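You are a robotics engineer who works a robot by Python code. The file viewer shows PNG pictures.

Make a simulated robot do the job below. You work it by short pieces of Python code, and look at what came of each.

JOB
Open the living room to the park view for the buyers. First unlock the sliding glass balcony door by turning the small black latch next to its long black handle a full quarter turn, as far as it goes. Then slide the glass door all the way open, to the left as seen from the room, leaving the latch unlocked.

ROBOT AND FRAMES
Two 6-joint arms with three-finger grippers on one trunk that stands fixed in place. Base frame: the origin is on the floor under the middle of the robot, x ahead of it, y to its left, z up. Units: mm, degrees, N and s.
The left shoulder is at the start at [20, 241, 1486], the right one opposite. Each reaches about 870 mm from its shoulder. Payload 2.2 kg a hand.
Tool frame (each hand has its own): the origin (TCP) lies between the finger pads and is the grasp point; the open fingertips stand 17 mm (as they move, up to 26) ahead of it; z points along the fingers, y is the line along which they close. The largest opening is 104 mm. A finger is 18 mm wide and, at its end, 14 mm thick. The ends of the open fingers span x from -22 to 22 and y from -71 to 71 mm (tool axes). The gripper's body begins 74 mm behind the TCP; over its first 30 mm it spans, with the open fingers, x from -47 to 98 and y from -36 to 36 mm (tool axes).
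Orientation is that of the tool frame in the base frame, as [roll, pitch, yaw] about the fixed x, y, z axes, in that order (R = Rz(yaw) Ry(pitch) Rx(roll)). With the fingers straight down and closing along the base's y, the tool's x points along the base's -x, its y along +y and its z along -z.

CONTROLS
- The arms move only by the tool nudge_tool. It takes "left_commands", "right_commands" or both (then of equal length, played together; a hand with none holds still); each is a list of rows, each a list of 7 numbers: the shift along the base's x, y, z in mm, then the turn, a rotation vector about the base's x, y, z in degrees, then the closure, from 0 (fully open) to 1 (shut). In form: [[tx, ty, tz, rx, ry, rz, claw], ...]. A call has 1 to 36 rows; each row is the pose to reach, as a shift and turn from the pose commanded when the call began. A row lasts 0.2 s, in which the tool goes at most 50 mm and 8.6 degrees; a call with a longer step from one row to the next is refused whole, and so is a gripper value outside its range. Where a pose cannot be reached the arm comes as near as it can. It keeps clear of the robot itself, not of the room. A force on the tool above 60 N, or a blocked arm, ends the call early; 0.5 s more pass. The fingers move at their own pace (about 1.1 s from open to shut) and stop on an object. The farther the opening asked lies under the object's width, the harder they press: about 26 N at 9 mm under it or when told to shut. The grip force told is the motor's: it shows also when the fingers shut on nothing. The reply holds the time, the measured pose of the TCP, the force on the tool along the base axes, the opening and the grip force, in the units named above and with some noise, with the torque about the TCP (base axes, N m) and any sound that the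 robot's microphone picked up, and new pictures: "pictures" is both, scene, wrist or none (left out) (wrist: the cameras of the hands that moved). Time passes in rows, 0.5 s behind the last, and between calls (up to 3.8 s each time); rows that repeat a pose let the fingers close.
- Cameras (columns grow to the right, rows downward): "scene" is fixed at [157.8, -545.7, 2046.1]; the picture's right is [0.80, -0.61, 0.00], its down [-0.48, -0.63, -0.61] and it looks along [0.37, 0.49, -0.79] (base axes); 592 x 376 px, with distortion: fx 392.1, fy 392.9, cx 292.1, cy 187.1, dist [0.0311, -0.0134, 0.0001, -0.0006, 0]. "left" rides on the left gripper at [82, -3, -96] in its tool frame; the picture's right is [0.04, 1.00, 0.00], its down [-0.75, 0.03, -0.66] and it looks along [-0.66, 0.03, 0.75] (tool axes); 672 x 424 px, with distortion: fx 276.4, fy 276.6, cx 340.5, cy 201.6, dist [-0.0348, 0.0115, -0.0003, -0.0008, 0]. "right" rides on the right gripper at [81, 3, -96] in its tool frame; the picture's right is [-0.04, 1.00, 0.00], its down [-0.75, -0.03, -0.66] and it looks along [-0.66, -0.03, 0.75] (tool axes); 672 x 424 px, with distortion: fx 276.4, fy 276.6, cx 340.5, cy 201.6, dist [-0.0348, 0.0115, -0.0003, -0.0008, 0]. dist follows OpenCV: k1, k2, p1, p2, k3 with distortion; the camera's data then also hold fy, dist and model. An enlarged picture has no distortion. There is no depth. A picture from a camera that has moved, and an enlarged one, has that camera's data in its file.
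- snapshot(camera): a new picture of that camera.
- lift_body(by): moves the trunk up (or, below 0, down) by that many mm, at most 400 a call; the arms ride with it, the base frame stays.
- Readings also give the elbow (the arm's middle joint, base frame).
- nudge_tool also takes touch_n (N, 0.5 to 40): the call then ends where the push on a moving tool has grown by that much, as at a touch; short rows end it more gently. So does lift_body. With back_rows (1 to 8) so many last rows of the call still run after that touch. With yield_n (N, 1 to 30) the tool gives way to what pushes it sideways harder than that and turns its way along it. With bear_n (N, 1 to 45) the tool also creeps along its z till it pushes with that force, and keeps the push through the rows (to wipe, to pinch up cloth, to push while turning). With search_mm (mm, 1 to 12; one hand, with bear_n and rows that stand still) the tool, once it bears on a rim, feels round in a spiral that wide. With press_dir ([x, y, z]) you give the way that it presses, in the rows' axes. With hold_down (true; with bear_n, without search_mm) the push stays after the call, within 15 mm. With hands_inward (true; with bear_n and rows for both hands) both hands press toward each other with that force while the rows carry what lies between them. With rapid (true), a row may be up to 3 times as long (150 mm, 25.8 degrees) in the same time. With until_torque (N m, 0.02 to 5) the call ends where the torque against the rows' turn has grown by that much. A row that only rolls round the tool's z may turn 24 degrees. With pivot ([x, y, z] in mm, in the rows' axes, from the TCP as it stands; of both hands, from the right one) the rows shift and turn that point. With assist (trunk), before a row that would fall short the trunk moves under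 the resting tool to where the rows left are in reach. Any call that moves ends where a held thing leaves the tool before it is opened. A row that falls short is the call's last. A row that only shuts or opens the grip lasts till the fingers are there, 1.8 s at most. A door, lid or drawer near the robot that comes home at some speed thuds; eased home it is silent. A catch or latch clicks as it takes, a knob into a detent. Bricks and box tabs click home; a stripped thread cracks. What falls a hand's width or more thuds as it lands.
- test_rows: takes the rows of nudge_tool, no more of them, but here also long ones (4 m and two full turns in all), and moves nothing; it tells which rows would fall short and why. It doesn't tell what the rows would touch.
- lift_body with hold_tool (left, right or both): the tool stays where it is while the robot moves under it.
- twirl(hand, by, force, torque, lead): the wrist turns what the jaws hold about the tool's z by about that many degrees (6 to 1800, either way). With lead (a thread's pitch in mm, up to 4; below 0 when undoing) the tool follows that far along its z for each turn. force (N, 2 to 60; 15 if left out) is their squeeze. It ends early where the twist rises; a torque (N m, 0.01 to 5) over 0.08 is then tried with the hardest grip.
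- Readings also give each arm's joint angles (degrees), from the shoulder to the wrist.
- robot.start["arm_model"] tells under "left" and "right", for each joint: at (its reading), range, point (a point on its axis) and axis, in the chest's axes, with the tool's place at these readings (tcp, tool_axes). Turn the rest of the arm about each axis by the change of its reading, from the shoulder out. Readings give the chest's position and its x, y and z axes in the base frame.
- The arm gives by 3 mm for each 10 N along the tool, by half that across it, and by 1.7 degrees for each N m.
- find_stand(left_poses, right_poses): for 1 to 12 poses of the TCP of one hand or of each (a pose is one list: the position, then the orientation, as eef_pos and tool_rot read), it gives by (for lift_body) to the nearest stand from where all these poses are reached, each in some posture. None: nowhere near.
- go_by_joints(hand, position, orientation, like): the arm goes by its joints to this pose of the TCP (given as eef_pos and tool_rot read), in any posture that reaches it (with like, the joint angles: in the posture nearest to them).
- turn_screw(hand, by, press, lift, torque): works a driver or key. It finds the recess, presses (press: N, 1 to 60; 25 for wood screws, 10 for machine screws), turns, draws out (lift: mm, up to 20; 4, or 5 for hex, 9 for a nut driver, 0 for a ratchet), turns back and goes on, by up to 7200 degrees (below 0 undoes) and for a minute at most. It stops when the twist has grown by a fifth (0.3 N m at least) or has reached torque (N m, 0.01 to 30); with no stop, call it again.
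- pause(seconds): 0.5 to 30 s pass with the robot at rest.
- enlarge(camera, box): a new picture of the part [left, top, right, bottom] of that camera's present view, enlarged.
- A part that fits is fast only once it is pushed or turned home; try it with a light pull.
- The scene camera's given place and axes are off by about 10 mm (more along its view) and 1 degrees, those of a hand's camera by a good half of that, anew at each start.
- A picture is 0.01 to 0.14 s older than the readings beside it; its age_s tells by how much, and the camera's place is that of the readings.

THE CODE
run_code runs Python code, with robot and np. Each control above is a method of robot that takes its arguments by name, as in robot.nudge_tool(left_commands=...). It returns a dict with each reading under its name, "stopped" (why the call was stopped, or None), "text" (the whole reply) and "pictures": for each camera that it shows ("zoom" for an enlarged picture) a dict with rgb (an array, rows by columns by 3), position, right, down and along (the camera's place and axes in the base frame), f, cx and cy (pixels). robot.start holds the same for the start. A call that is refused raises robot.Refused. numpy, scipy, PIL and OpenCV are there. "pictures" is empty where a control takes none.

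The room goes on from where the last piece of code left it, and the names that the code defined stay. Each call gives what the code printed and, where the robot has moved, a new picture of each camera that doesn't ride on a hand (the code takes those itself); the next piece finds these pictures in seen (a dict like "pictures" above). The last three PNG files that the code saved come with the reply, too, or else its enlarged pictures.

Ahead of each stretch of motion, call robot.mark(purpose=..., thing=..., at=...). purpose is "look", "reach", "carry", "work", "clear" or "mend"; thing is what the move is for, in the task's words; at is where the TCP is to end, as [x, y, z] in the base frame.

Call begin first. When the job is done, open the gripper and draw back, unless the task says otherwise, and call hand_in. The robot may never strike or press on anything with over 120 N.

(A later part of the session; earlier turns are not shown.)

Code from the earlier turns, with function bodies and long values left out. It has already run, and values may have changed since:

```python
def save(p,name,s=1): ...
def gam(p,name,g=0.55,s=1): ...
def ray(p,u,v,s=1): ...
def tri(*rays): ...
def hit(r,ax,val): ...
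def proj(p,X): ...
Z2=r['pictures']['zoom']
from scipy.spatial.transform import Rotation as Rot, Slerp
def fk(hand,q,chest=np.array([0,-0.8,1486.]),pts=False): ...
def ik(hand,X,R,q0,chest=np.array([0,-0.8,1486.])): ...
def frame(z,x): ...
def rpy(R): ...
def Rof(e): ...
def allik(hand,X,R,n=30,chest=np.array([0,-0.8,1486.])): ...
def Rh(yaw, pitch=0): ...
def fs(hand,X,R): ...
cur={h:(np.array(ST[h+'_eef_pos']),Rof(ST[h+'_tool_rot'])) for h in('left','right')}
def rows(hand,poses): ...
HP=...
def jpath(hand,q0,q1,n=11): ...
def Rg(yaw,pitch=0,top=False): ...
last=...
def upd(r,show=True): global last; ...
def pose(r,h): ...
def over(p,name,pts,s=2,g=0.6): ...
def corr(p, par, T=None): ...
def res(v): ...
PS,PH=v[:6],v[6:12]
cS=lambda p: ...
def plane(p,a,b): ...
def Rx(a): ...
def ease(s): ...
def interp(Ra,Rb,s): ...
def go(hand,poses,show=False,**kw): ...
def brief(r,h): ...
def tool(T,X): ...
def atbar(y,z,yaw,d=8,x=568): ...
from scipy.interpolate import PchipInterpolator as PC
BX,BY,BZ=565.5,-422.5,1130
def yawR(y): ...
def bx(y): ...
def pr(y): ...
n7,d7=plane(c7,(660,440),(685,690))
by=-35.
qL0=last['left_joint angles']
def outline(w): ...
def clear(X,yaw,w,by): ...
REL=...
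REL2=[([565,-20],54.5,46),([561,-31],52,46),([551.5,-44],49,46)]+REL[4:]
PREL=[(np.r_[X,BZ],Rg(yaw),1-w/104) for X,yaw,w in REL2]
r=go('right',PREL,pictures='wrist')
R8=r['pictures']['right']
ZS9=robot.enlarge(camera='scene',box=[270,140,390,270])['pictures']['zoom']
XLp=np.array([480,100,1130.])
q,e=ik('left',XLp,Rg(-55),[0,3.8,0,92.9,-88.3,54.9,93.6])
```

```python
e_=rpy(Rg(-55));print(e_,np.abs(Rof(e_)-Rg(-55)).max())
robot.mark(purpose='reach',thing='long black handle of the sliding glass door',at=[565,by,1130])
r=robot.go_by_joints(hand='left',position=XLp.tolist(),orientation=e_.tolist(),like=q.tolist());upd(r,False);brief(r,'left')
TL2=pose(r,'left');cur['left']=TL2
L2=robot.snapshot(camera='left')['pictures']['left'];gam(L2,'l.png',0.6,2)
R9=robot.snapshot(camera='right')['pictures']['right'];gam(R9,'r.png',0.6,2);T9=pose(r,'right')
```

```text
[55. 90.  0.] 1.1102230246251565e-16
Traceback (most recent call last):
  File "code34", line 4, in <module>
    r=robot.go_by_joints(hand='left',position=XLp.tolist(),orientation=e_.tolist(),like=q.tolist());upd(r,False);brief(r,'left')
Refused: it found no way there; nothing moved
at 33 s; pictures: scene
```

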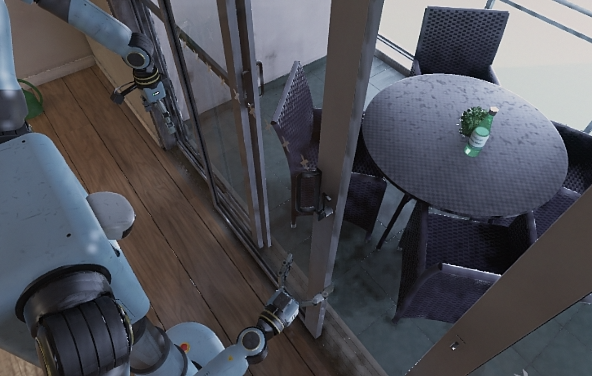

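```python
qL0=np.array(last['left_joint angles'])
def jstat(hand,q0,q1):
    S=np.linspace(0,1,21);F=[fk(hand,q0*(1-s)+q1*s) for s in S];X=np.array([f[0] for f in F]);u=(X[-1]-X[0]);L=np.linalg.norm(u);u/=L
    t=np.clip((X-X[0])@u,0,L);dev=np.linalg.norm(X-X[0]-t[:,None]*u,axis=1).max()
    dev2=np.linalg.norm(X-X[0]-S[:,None]*L*u,axis=1).max()
    rot=sum(Rot.from_matrix(F[i+1][1]@F[i][1].T).magnitude() for i in range(20))
    return round(dev),round(dev2),round(max((HP@f[1].T+f[0])[:,0].max() for f in F)),round(np.linalg.norm(np.diff(X,axis=0),axis=1).sum()),round(np.degrees(rot))
for X,yaw,pit in [([480,100,1130],-55,0),([500,70,1130],-65,0),([480,250,1130],-10,0),([480,250,1130],0,0),([480,300,1130],0,0),([480,300,1130],-10,0),([480,200,1130],-15,0),([480,220,1130],-5,0),([460,300,1150],-5,-10),([480,350,1130],0,0)]:
    for q in allik('left',X,Rg(yaw,pit),20):
        print(X,yaw,pit,q,jstat('left',qL0,q))
q=np.array([21.4,-8.8,0,64.5,83.6,-64.3,-94.3])
for y,yaw in [(-35,-69),(50,-55),(150,-40),(250,-30),(350,-25),(450,-22),(520,-20),(560,-17),(600,-14),(620,-12)]:
    q,e=ik('left',np.array([565,y,1130.]),Rg(yaw),q);print(y,yaw,q,round(e,1))
```

```text
[480, 100, 1130] -55 0 [ -1.6   5.5   0.   94.6 -86.6  54.6  93.6] (183, 239, 582, 571, 131)
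[480, 100, 1130] -55 0 [ -1.6   5.5   0.   94.6  93.4 -54.6 -86.4] (95, 135, 553, 410, 106)
[500, 70, 1130] -65 0 [  7.2   3.1   0.   84.6  92.2 -65.3 -88. ] (119, 179, 575, 494, 108)
[500, 70, 1130] -65 0 [  7.2   3.1   0.   84.6 -87.7  65.3  92. ] (216, 289, 596, 673, 145)
[480, 250, 1130] -10 0 [-16.3   9.7   0.  107.8 -90.6   7.2 100. ] (143, 149, 540, 375, 95)
[480, 250, 1130] -10 0 [-16.3   9.7   0.  107.8  89.3  -7.2 -79.9] (39, 40, 523, 239, 114)
[480, 250, 1130] 0 0 [-16.7   2.    0.  108.7 -15.8  -2.1  17.7] (103, 104, 522, 318, 98)
[480, 250, 1130] 0 0 [ -16.7    2.1    0.   108.8  164.     2.2 -162. ] (48, 57, 523, 267, 145)
[480, 300, 1130] 0 0 [-16.9  12.5   0.  107.8 -70.7  -3.8  82.6] (131, 131, 531, 339, 92)
[480, 300, 1130] 0 0 [-17.   12.5   0.  107.8 109.6   3.8 -97.7] (39, 40, 529, 222, 125)
[480, 300, 1130] -10 0 [-16.7  19.7   0.  105.9 -51.    5.   69.8] (128, 129, 540, 335, 92)
[480, 300, 1130] -10 0 [ -16.7   19.7    0.   105.9  128.8   -5.  -110. ] (35, 38, 528, 219, 121)
[480, 200, 1130] -15 0 [-15.5   3.    0.  107.7 -95.9  14.3  99.1] (144, 159, 542, 406, 98)
[480, 200, 1130] -15 0 [-15.5   3.    0.  107.8  84.  -14.3 -80.8] (51, 56, 523, 278, 112)
[480, 220, 1130] -5 0 [ -16.6   -0.4    0.   108.7 -112.7    5.5  112.4] (148, 158, 535, 401, 98)
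[480, 220, 1130] -5 0 [-16.6  -0.4   0.  108.7  67.2  -5.5 -67.5] (55, 56, 518, 270, 114)
[460, 300, 1150] -5 -10 [-19.5  15.8   0.  106.   12.1  14.1   2.8] (91, 92, 532, 265, 108)
[480, 350, 1130] 0 0 [-17.5  22.5   0.  105.6 -95.2  -6.6 116.7] (146, 146, 540, 355, 92)
[480, 350, 1130] 0 0 [-17.5  22.4   0.  105.6  85.    6.6 -63.4] (48, 48, 535, 222, 114)
-35 -69 [ 22.3  -8.7   0.   63.1  84.  -65.2 -94.8] 0.0
50 -55 [ 13.   -2.1   0.   77.2  87.7 -54.5 -89.7] 0.0
150 -40 [  5.9   6.7   0.   85.8  94.5 -40.5 -87.3] 0.0
250 -30 [  2.6  17.3   0.   87.1 107.6 -30.9 -90.4] 0.0
350 -25 [   2.2   28.3    0.    81.5  127.8  -29.4 -100.7] 0.0
450 -22 [   4.9   36.9    0.    69.8  143.6  -35.8 -109.5] 0.0
520 -20 [   9.9   40.6    0.    57.1  148.2  -43.7 -112.3] 0.0
560 -17 [  13.2   41.9    0.    49.7  149.9  -46.5 -114. ] 0.0
600 -14 [  18.3   42.7    0.    39.9  150.   -50.5 -115.6] 0.0
620 -12 [  21.5   42.9    0.    34.3  149.9  -52.2 -116.8] 0.0
at 33 s; pictures: none, as the robot has not moved
```

```python
XLp=np.array([498,75,1130.])
q,e=ik('left',XLp,Rg(-63),[7.2,3.1,0,84.6,92.2,-65.3,-88.]);print(q,e,jstat('left',qL0,q))
robot.mark(purpose='reach',thing='long black handle of the sliding glass door',at=[565,by,1130])
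r=robot.go_by_joints(hand='left',position=XLp.tolist(),orientation=rpy(Rg(-63)).tolist(),like=q.tolist());upd(r,False);brief(r,'left')
TL2=pose(r,'left');cur['left']=TL2
L2=robot.snapshot(camera='left')['pictures']['left'];gam(L2,'l.png',0.6,2)
R9=robot.snapshot(camera='right')['pictures']['right'];gam(R9,'r.png',0.6,2);T9=pose(r,'right')
```

```text
[  5.7   3.4   0.   86.4  92.3 -63.2 -87.6] 2.1144853378201806e-13 (115, 172, 573, 479, 107)
Traceback (most recent call last):
  File "code36", line 5, in <module>
    r=robot.go_by_joints(hand='left',position=XLp.tolist(),orientation=rpy(Rg(-63)).tolist(),like=q.tolist());upd(r,False);brief(r,'left')
Refused: it found no way there; nothing moved
at 33 s; pictures: scene
```

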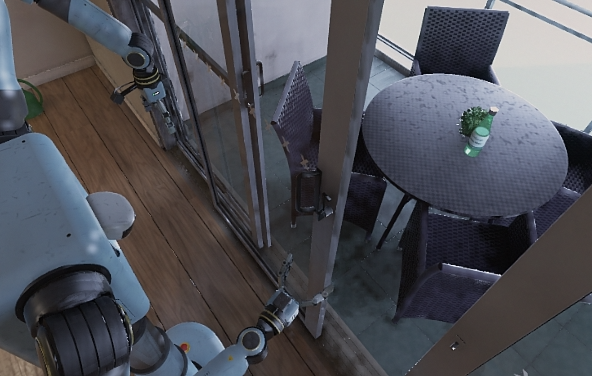

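```python
done=False
for X,yaw in [([480,120,1130],-55),([470,160,1135],-48),([460,200,1140],-40),([450,250,1150],-30),([450,300,1160],-22)]:
    XLp=np.array(X,float)
    q,e=ik('left',XLp,Rg(yaw),[0,10,0,95,95,-50,-88.]);print(X,yaw,q,round(e,2),jstat('left',qL0,q),fs('left',XLp,Rg(yaw)))
    robot.mark(purpose='reach',thing='long black handle of the sliding glass door',at=[565,by,1130])
    try:
        r=robot.go_by_joints(hand='left',position=XLp.tolist(),orientation=rpy(Rg(yaw)).tolist(),like=q.tolist())
    except robot.Refused as ex:
        print('refused',ex);continue
    upd(r,False);brief(r,'left');done=True;yawL=yaw;break
if done:
    TL2=pose(r,'left');cur['left']=TL2
    L2=robot.snapshot(camera='left')['pictures']['left'];gam(L2,'l.png',0.6,2)
    R9=robot.snapshot(camera='right')['pictures']['right'];gam(R9,'r.png',0.6,2);T9=pose(r,'right')
```

```text
[480, 120, 1130] -55 [ -1.6   8.8   0.   94.1  97.  -54.4 -87. ] 0.0 (89, 128, 553, 389, 106) 0.0
refused it found no way there; nothing moved
[470, 160, 1135] -48 [ -6.8  13.9   0.   99.4 101.6 -45.8 -86.8] 0.0 (69, 94, 540, 322, 106) 0.0
refused it found no way there; nothing moved
[460, 200, 1140] -40 [-12.3  19.    0.  104.1 106.9 -35.5 -88.1] 0.0 (48, 61, 526, 262, 108) 0.0
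refused it found no way there; nothing moved
[450, 250, 1150] -30 [-18.3  25.6   0.  109.1 116.4 -21.9 -92.4] 0.0 (20, 22, 508, 199, 111) 0.0
refused it found no way there; nothing moved
[450, 300, 1160] -22 [ -21.5   32.6    0.   110.9  138.2  -11.4 -108.4] 0.0 (20, 20, 508, 171, 118) 0.0
t 37.0 stopped None {'eef_pos': [449.3, 300.7, 1159.7], 'tool_rot': [-101.3, 89.9, -123.2], 'wrist_force': [0.6, 0.9, -0.3], 'torque': [0.01, 0.0, 0.01], 'grip_width': 103.7, 'grasp_force': 0.1, 'joint angles': [-21.6, 32.3, 0.0, 111.2, 137.2, -11.2, -107.5], 'elbow': [-55.6, 423.3, 1206.5]} {'chest position': [0.9, 0.5, 1487.1]}
at 37 s; pictures: scene, l.png, r.png
```

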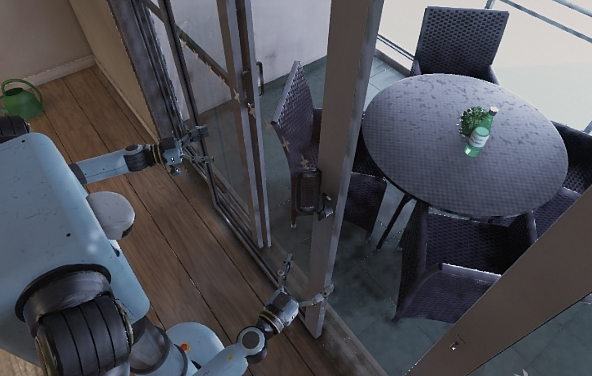

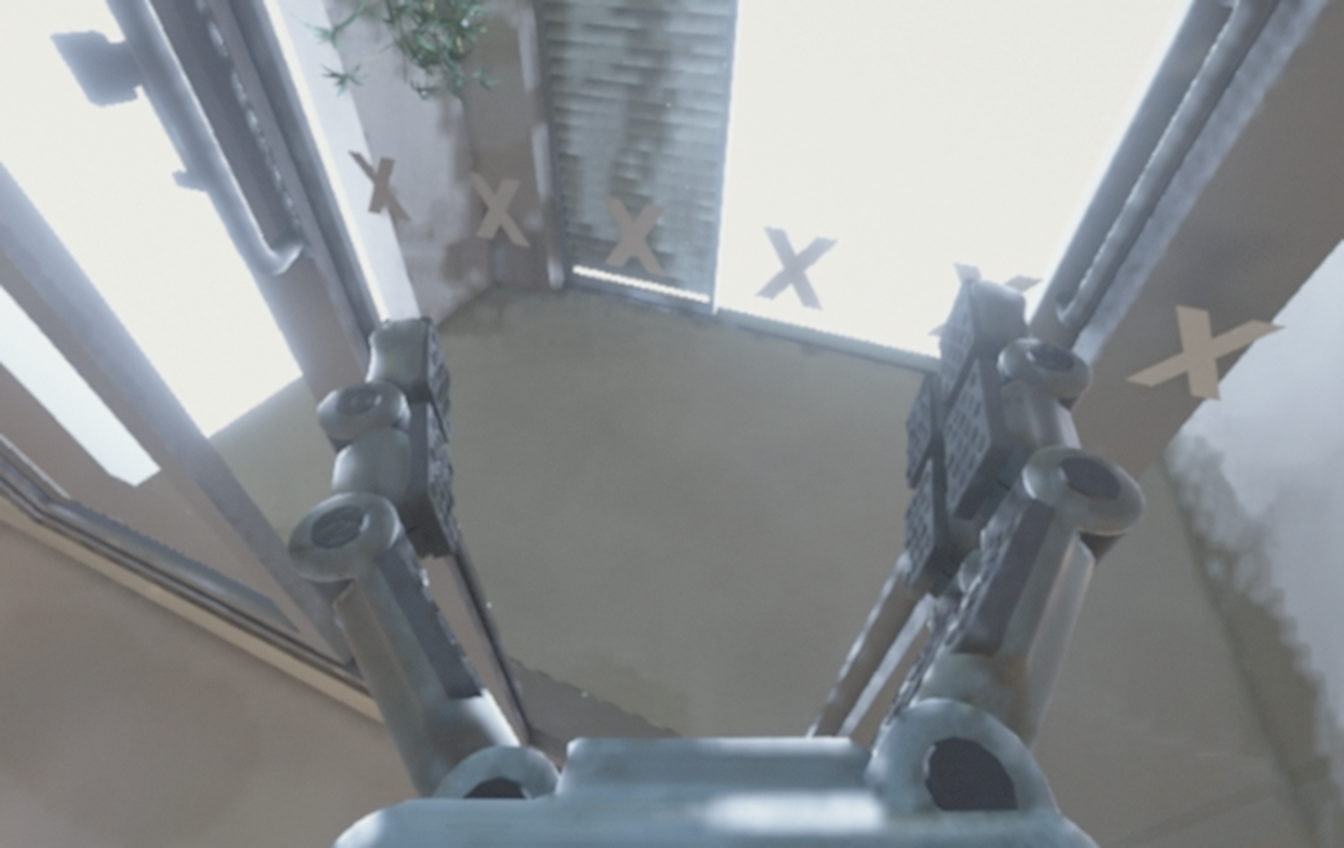

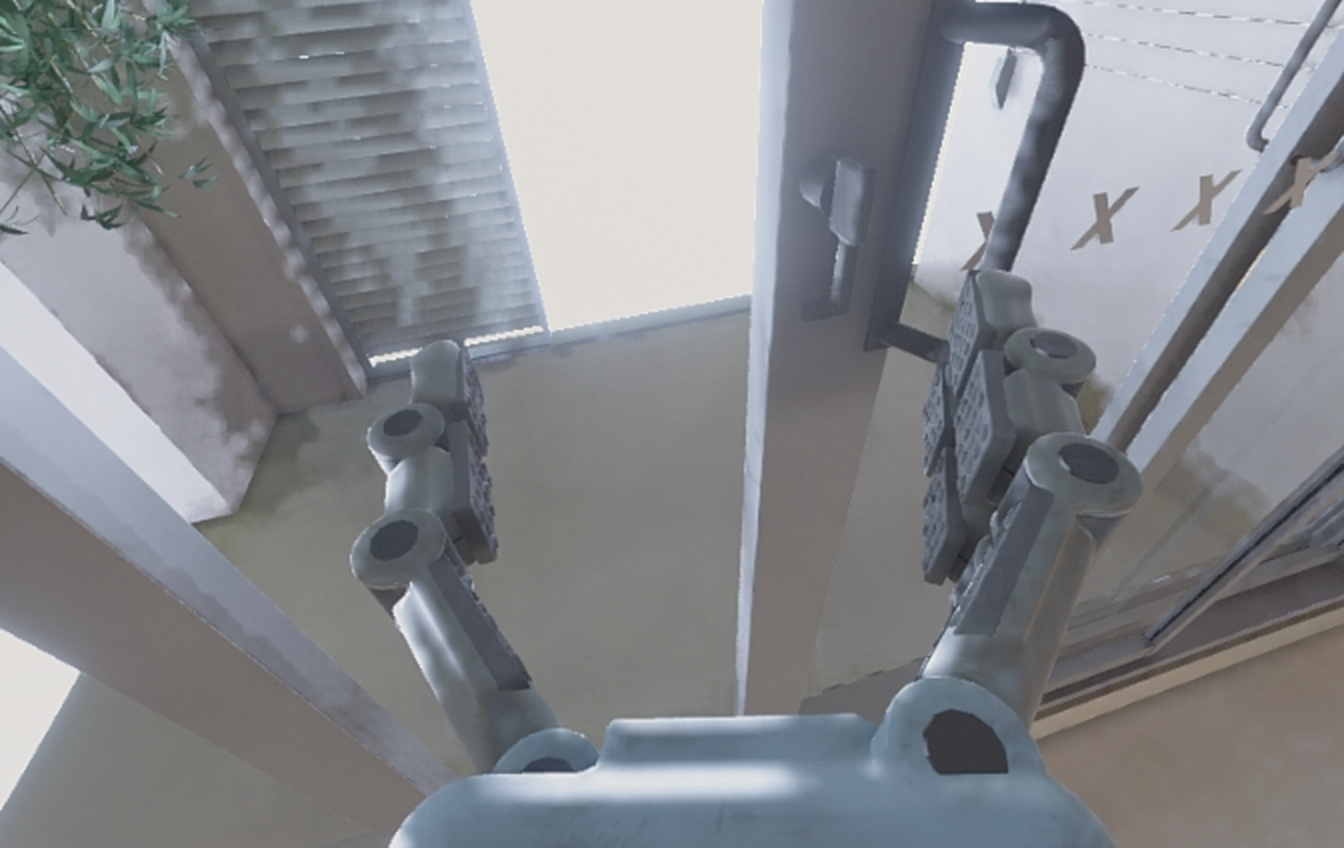

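```python
n9,d9=plane(corr(R9,PH,T9),(1055,90),(1000,255))
xy=np.linalg.solve(np.array([n7[:2],n9[:2]]),[d7-n7[2]*BZ,d9-n9[2]*BZ]);print(xy)
nl,dl=plane(L2,(150,70),(245,240))
N=np.array([n7,n9,nl]);D=np.array([d7,d9,dl]);xy=np.linalg.lstsq(N[:,:2],D-N[:,2]*1150,rcond=None)[0];print(xy,N[:,:2]@xy+N[:,2]*1150-D)
BXL,BYL=565,-35
YG=-70
Xs=cur['left'][0]
K=np.array([Xs,[488,175,1145],atbar(BYL,1132,YG,100,BXL-2),atbar(BYL,1130,YG,40,BXL),atbar(BYL,1130,YG,0,BXL)])
s=np.r_[0,np.cumsum(np.linalg.norm(np.diff(K,axis=0),axis=1))];path=PC(s,K)
vel=np.array([.25,.55,.85,1,1,1,1,1,.9,.75,.55,.4,.25,.12]);ss=np.cumsum(vel)/vel.sum()*s[-1]
PA=[(path(u),Rg(-22+(YG+22)*min(1,u/s[3])),(1-38/104)*min(1,u/(0.7*s[2]))) for u in ss]
print(robot.test_rows(left_commands=rows('left',PA))['text'])
yawS=PC([-35,20,100,200,350,520,620],[-70,-57,-41,-30,-24,-19,-12])
P=PA+[([565,y,1130],Rg(float(yawS(y))),1) for y in range(-20,640,30)]
print(robot.test_rows(left_commands=rows('left',P))['text'])
for X,R,c in PA[6:]: print(X,clear(X,np.degrees(np.arctan2(R[1,2],R[0,2])),104*(1-c),BYL))
```

```text
[576.3 -20.6]
[561.2 -38. ] [-1.3  1.2 -0.1]
every row is in reach
every row is in reach
[ 512.9  102.4 1135.8] {'bar': 112, 'paddle': 194, 'plate': 155, 'glass': 70}
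[ 525.5   67.7 1132.5] {'bar': 79, 'paddle': 159, 'plate': 121, 'glass': 57}
[ 537.6   36.7 1130.9] {'bar': 50, 'paddle': 128, 'plate': 85, 'glass': 45}
[ 548.1   10.9 1130.1] {'bar': 27, 'paddle': 102, 'plate': 55, 'glass': 35}
[ 555.3   -8.1 1130. ] {'bar': 14, 'paddle': 82, 'plate': 34, 'glass': 27}
[ 560.4  -22.1 1130. ] {'bar': 11, 'paddle': 67, 'plate': 20, 'glass': 22}
[ 563.5  -30.8 1130. ] {'bar': 13, 'paddle': 58, 'plate': 11, 'glass': 19}
[ 565.  -35. 1130.] {'bar': 15, 'paddle': 54, 'plate': 7, 'glass': 18}
at 37 s; pictures: scene
```

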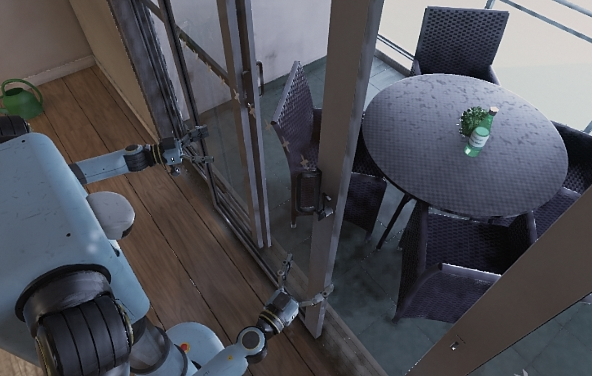

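```python
BXL,BYL=563,-36
K=np.array([Xs,[488,175,1145],atbar(BYL,1132,YG,100,BXL-2),atbar(BYL,1130,YG,40,BXL),atbar(BYL,1130,YG,1,BXL)])
s=np.r_[0,np.cumsum(np.linalg.norm(np.diff(K,axis=0),axis=1))];path=PC(s,K)
ss=np.cumsum(vel)/vel.sum()*s[-1]
PA=[(path(u),Rg(-22+(YG+22)*min(1,u/s[3])),(1-40/104)*min(1,u/(0.7*s[2]))) for u in ss]
t=robot.test_rows(left_commands=rows('left',PA))['text'];print(t)
if t.startswith('every'):
    robot.mark(purpose='reach',thing='long black handle of the sliding glass door',at=K[-1].tolist())
    r=go('left',PA,pictures='wrist');TL3=pose(r,'left');L3=r['pictures']['left'];gam(L3,'l.png',0.6,2)
    ZS10=robot.enlarge(camera='scene',box=[255,135,355,235])['pictures']['zoom'];gam(ZS10,'zs.png',0.5,2)
    ZR10=robot.enlarge(camera='right',box=[400,0,672,200])['pictures']['zoom'];gam(ZR10,'zr.png',0.6,2)
```

```text
every row is in reach
t 40.1 stopped None {'eef_pos': [563.4, -36.5, 1131.4], 'tool_rot': [97.4, 89.8, 27.4], 'wrist_force': [0.1, -0.6, -0.1], 'torque': [0.0, 0.04, 0.01], 'grip_width': 40.0, 'grasp_force': 0.1, 'joint angles': [22.7, -8.6, 0.0, 62.9, 83.9, -66.3, -94.8], 'elbow': [179.0, 187.7, 1184.2]} {"left joints allow a turn about the tool's z of": [70.0, -260.0], 'chest position': [1.0, 0.2, 1487.1]}
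at 40 s; pictures: scene, l.png, zs.png, zr.png
```

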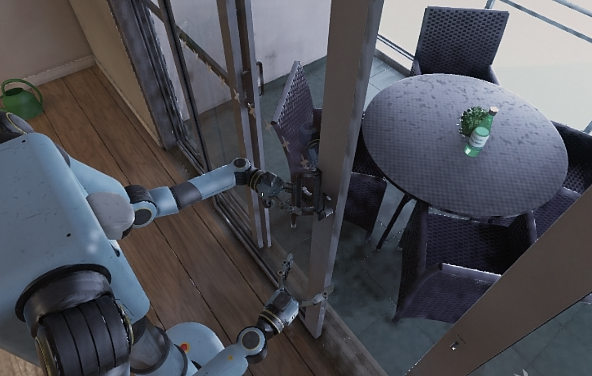

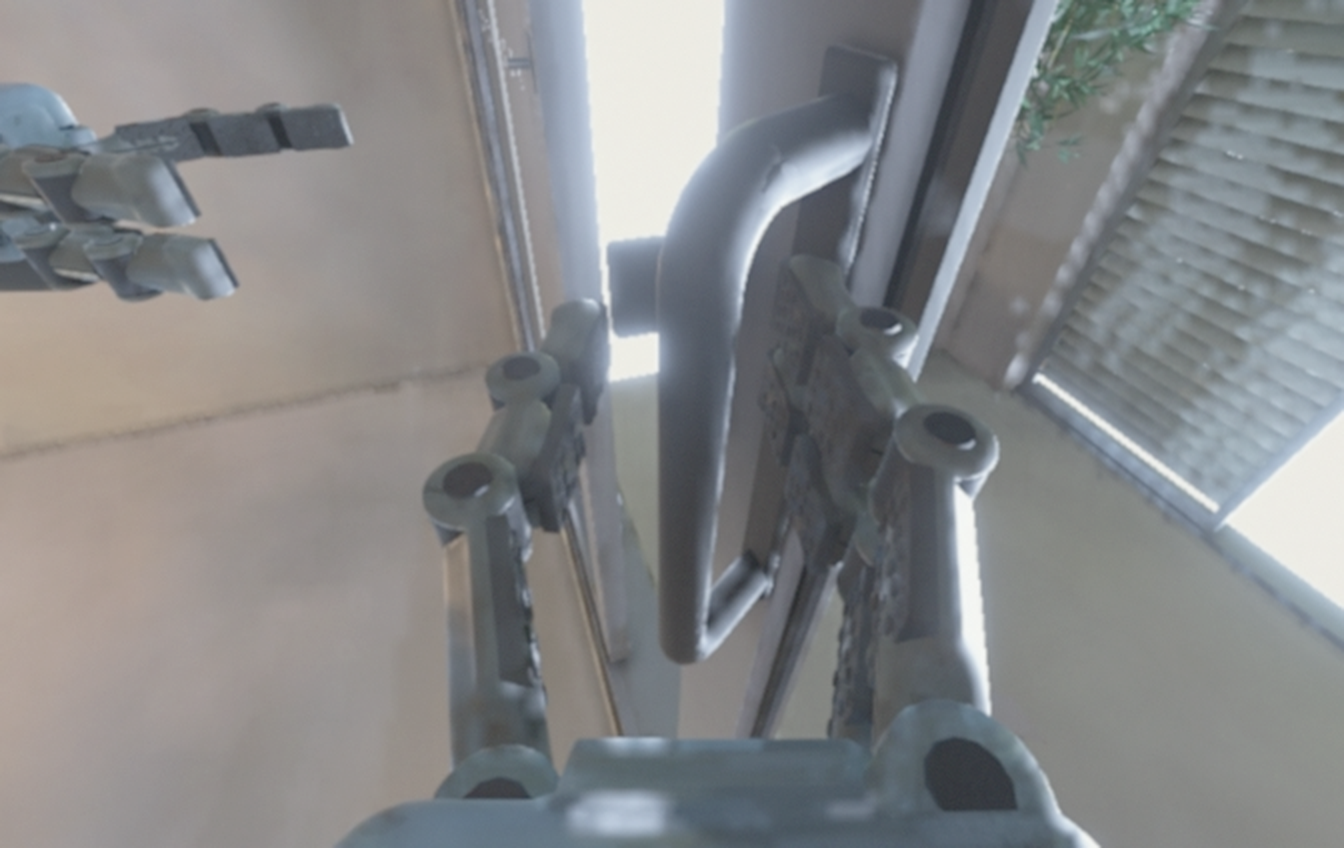

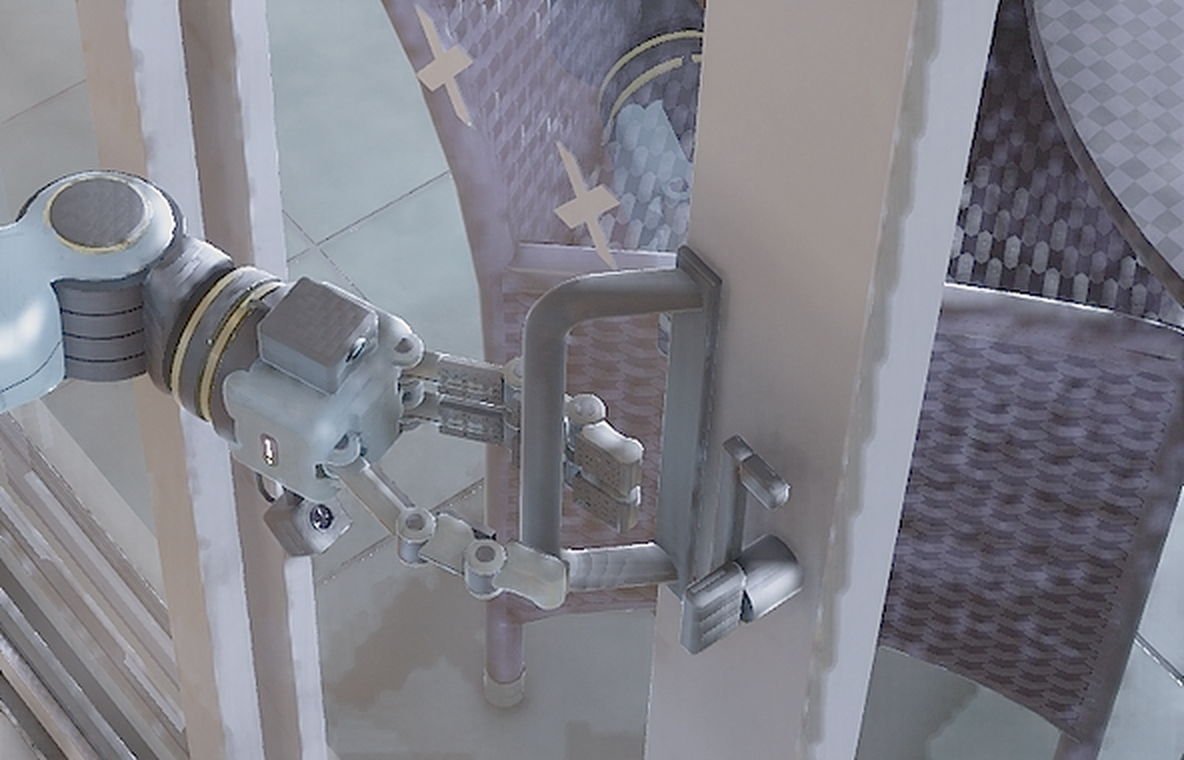

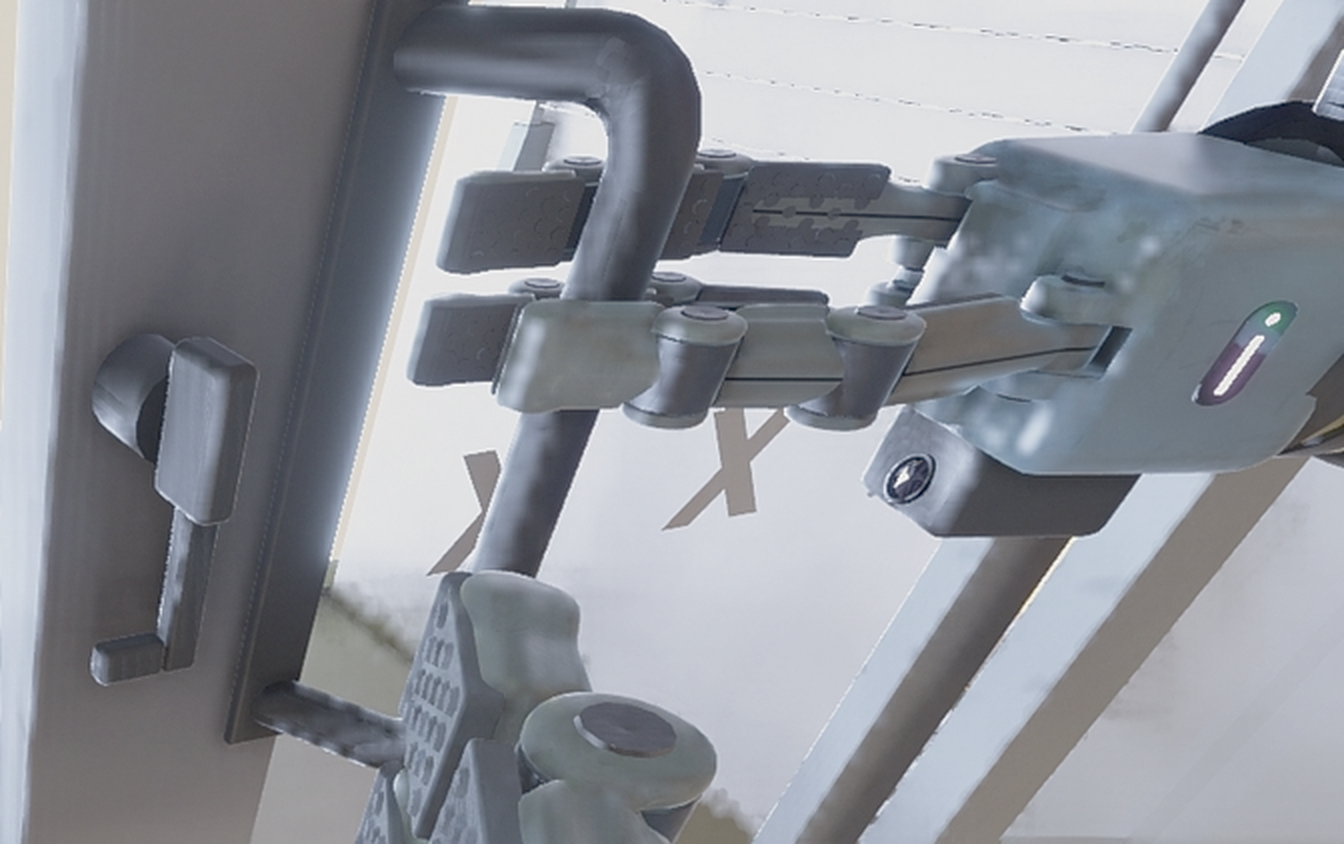

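```python
XG2=cur['left'][0]+np.array([1.7,0.3,0])
robot.mark(purpose='reach',thing='long black handle of the sliding glass door',at=XG2.tolist())
r=go('left',[(XG2,Rg(YG),0.75),(XG2,Rg(YG),1.0)],pictures='wrist');gam(r['pictures']['left'],'l.png',0.6,2)
ZT=robot.enlarge(camera='right',box=[560,220,672,340])['pictures']['zoom'];gam(ZT,'zr.png',0.6,2)
ZU=robot.enlarge(camera='scene',box=[140,115,220,185])['pictures']['zoom'];gam(ZU,'zs.png',0.5,2)
```

```text
t 41.0 stopped None {'eef_pos': [565.3, -38.9, 1130.1], 'tool_rot': [-11.1, 90.0, -81.3], 'wrist_force': [0.2, -5.4, 0.8], 'torque': [-0.02, 0.1, -0.03], 'grip_width': 5.7, 'grasp_force': 22.8, 'joint angles': [23.1, -8.8, 0.0, 62.2, 84.0, -66.1, -95.0], 'elbow': [181.3, 187.8, 1184.5]} {"left joints allow a turn about the tool's z of": [70.0, -260.0], 'chest position': [0.8, -2.0, 1486.4]}
at 41 s; pictures: scene, l.png, zr.png, zs.png
```

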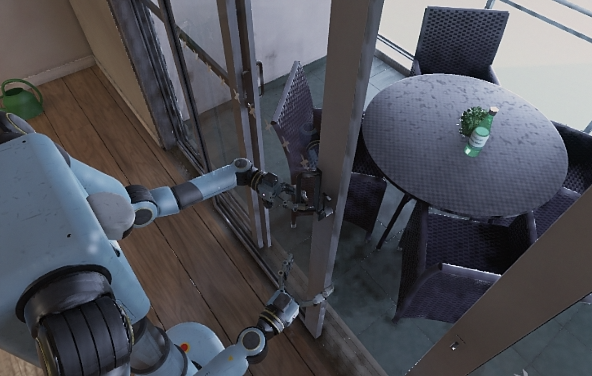

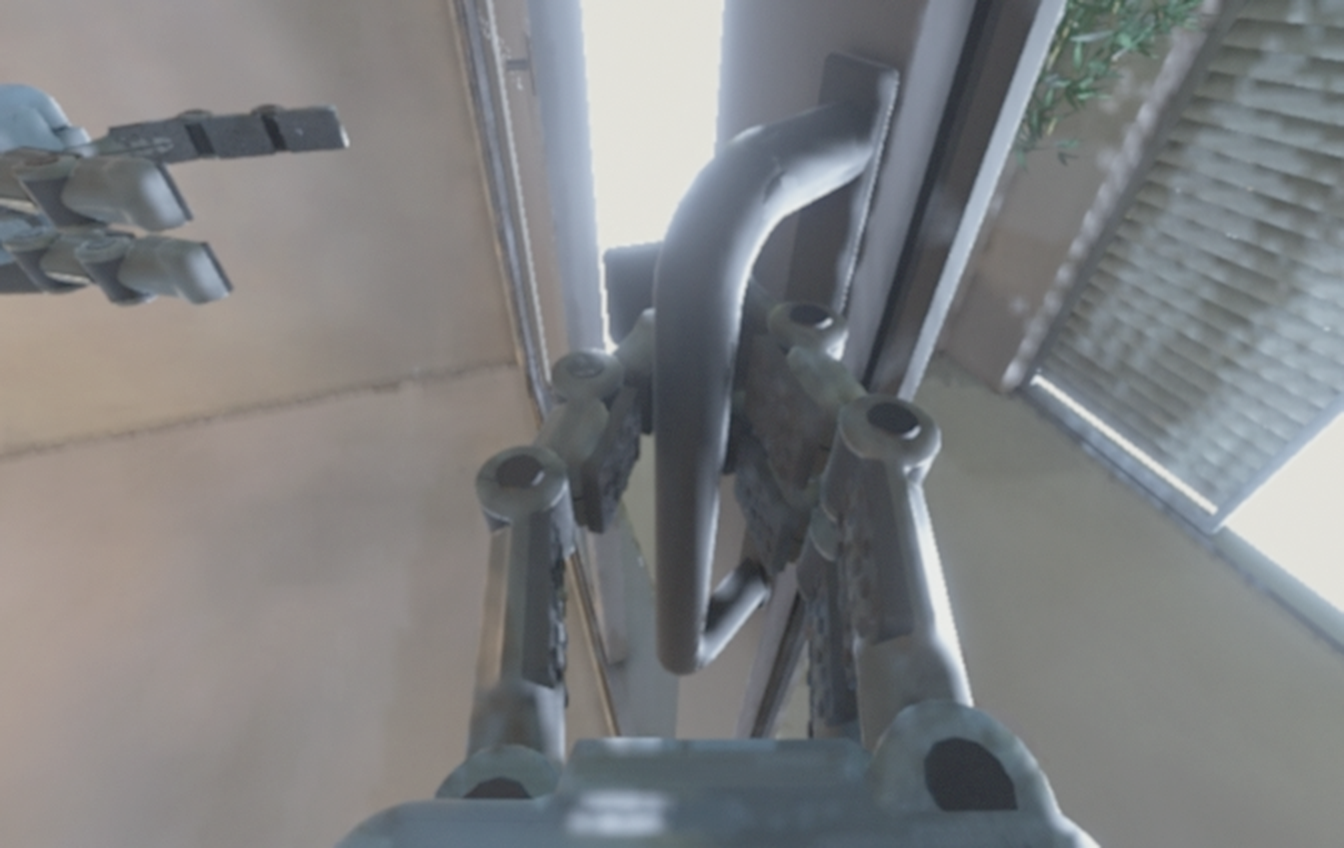

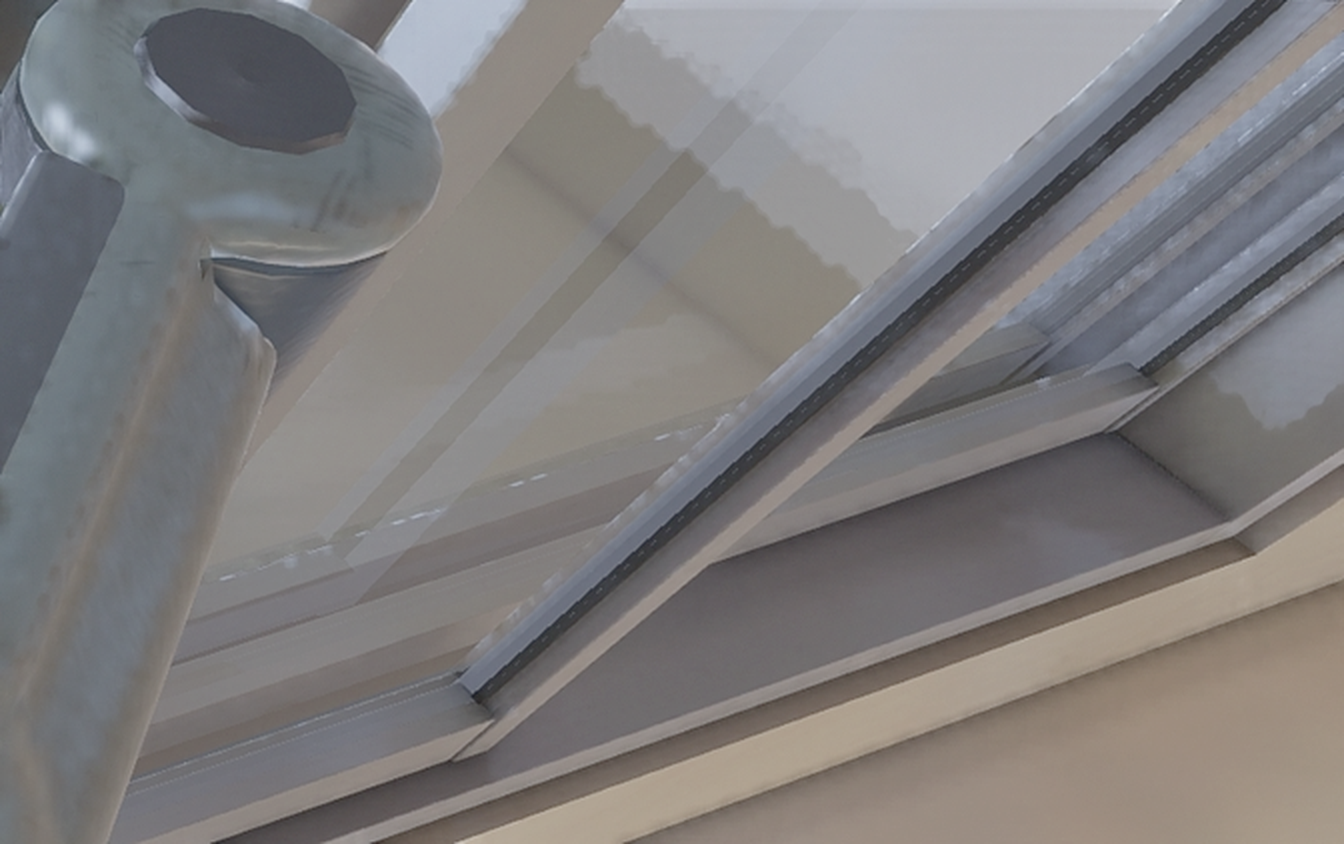

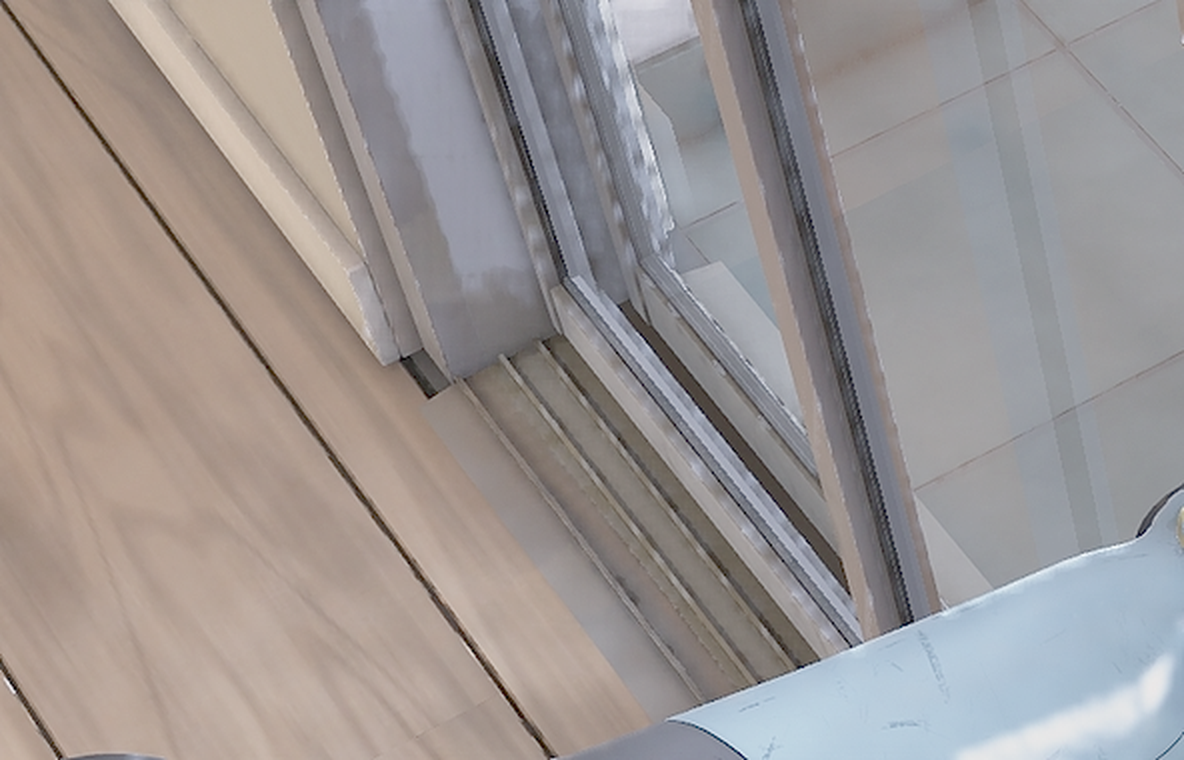

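```python
print('jamb',hit(ray(cS(ZU),503,357,2),2,10),'door left edge at start',hit(ray(cS(Z2),733,667,2),2,10))
cz=corr(ZT,PH,pose(last,'right'));a=hit(ray(cz,488,751,2),0,607);print('door top left',a,'jamb top',hit(ray(cz,1170,474,2),2,a[2]+3))
Xa=cur['left'][0].copy()
YE=430
vel=np.array([.08,.18,.3,.45,.6,.75,.9]+[1]*15+[.85,.7,.5,.3,.15]);ss=np.cumsum(vel)/vel.sum()
def pl(y,c=1.0): return (np.array([Xa[0]-0.002*(y-Xa[1]),y,Xa[2]]),Rg(float(yawS(max(y,-35)))),c)
P=[pl(Xa[1]+(YE-Xa[1])*s) for s in ss]
t=robot.test_rows(left_commands=rows('left',P))['text'];print(t,(YE-Xa[1])/vel.sum())
if t.startswith('every'):
    robot.mark(purpose='work',thing='sliding glass door',at=P[-1][0].tolist())
    r=go('left',P,pictures='wrist');TL4=pose(r,'left');L4=r['pictures']['left'];gam(L4,'l.png',0.6,2)
    ZS11=robot.enlarge(camera='scene',box=[130,50,300,200])['pictures']['zoom'];gam(ZS11,'zs.png',0.5,2)
    print(cur['left'][0])
```

```text
jamb [ 623.2 1495.3   10. ] door left edge at start [607.7 478.9  10. ]
door top left [ 607.   822.6 2289.6] jamb top [ 627.4 1422.4 2292.6]
every row is in reach 22.387298043314743
t 46.7 stopped None {'eef_pos': [569.7, 423.4, 1131.3], 'tool_rot': [-27.8, 90.0, -50.2], 'wrist_force': [11.4, -13.0, -0.3], 'torque': [0.0, 0.11, -0.01], 'grip_width': 6.0, 'grasp_force': 21.2, 'joint angles': [4.2, 34.7, 0.0, 73.5, 140.5, -33.0, -107.8], 'elbow': [73.6, 436.0, 1210.4]} {"left joints allow a turn about the tool's z of": [60.0, -280.0], 'chest position': [3.8, -1.7, 1486.6]}
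[ 563.4  430.  1130. ]
at 47 s; pictures: scene, l.png, zs.png
```

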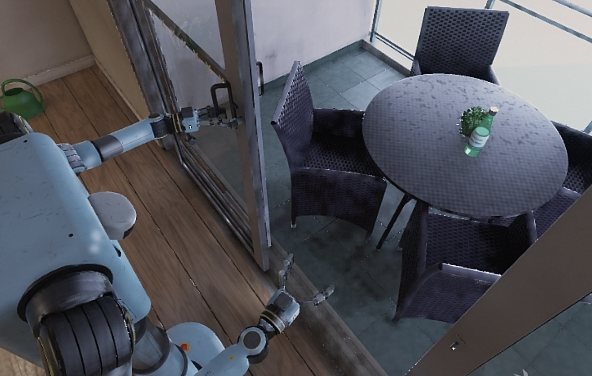

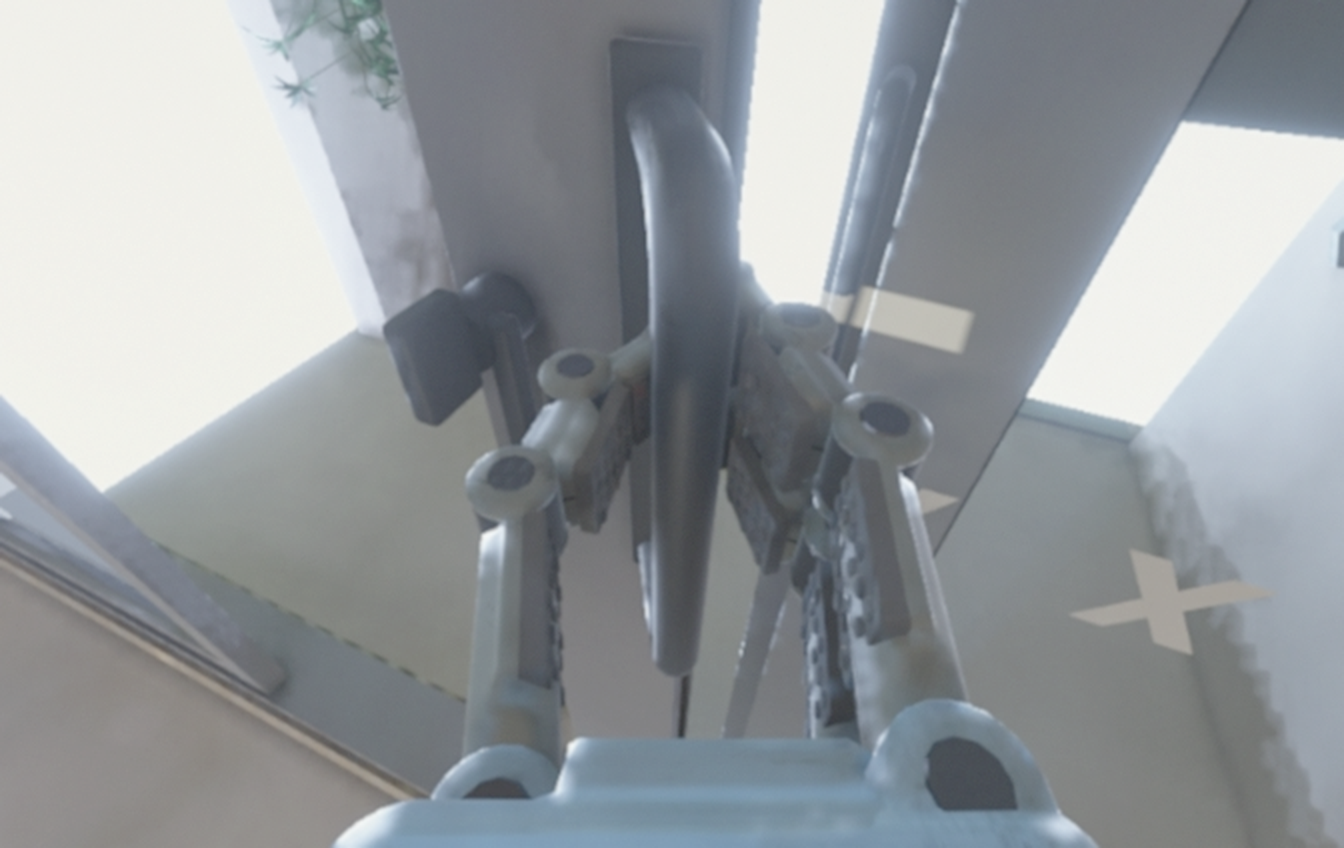

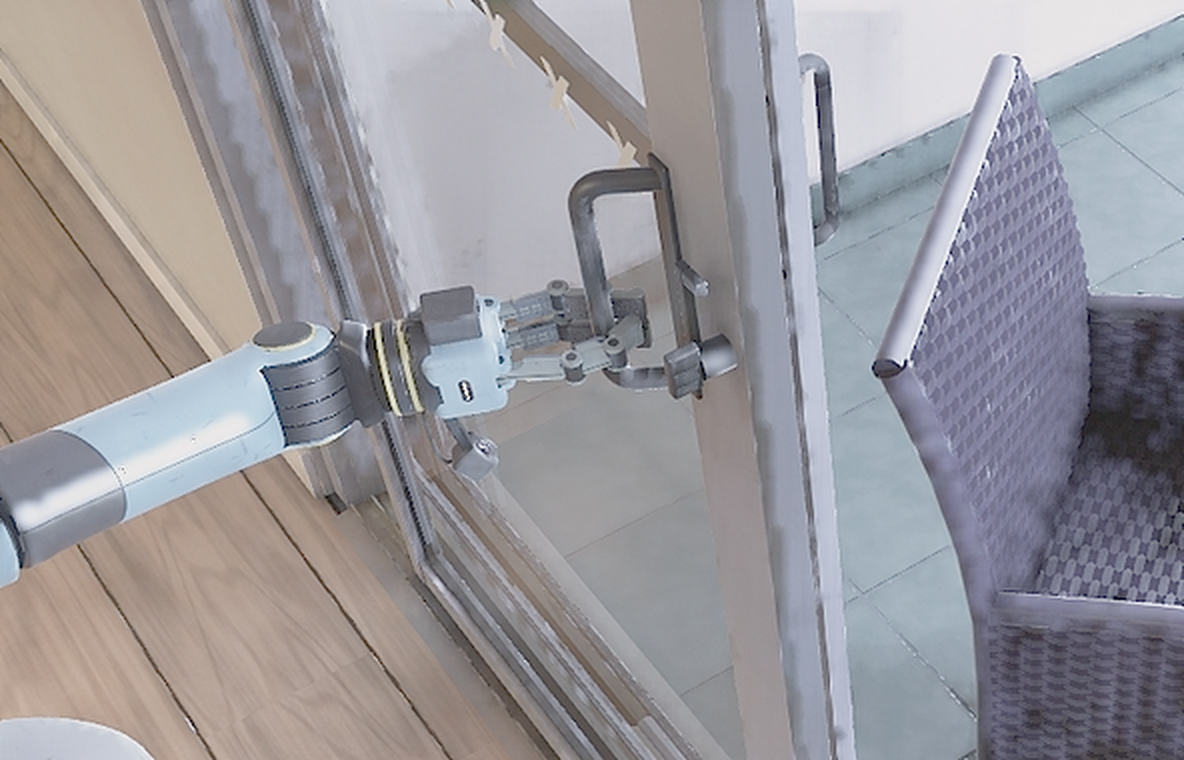

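```python
print('door left edge',hit(ray(cS(ZS11),420,580,2),2,10))
Xa[0]+=1.5
P=[pl(y) for y in np.linspace(435,615,36)]
t=robot.test_rows(left_commands=rows('left',P))['text'];print(t)
if t.startswith('every'):
    robot.mark(purpose='work',thing='sliding glass door',at=[565,590,1130])
    r=go('left',P,touch_n=14,pictures='wrist');TL5=pose(r,'left');L5=r['pictures']['left'];gam(L5,'l.png',0.6,2)
    ZS12=robot.enlarge(camera='scene',box=[130,50,300,200])['pictures']['zoom'];gam(ZS12,'zs.png',0.5,2)
    ZU2=robot.enlarge(camera='scene',box=[140,115,220,185])['pictures']['zoom'];gam(ZU2,'zu.png',0.5,2)
```

```text
door left edge [ 604.3 1314.7   10. ]
every row is in reach
t 52.0 stopped stopped in row 23 (left hand): the force on the tool changed by as much as was asked; the commanded pose now lies on the row's line, as far along as the tool got {'eef_pos': [571.3, 525.4, 1131.4], 'tool_rot': [23.8, 89.8, 4.9], 'wrist_force': [1.5, -7.0, -0.1], 'torque': [0.0, 0.01, -0.01], 'grip_width': 5.6, 'grasp_force': 21.8, 'joint angles': [11.1, 40.3, 0.0, 55.6, 148.4, -43.6, -112.9], 'elbow': [98.2, 462.9, 1235.0]} {"left joints allow a turn about the tool's z of": [60.0, -280.0], 'chest position': [1.5, -2.0, 1486.4], 'stopped in row 23 (left hand)': "the force on the tool changed by as much as was asked; the commanded pose now lies on the row's line, as far along as the tool got"}
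at 52 s; pictures: scene, l.png, zs.png, zu.png
```

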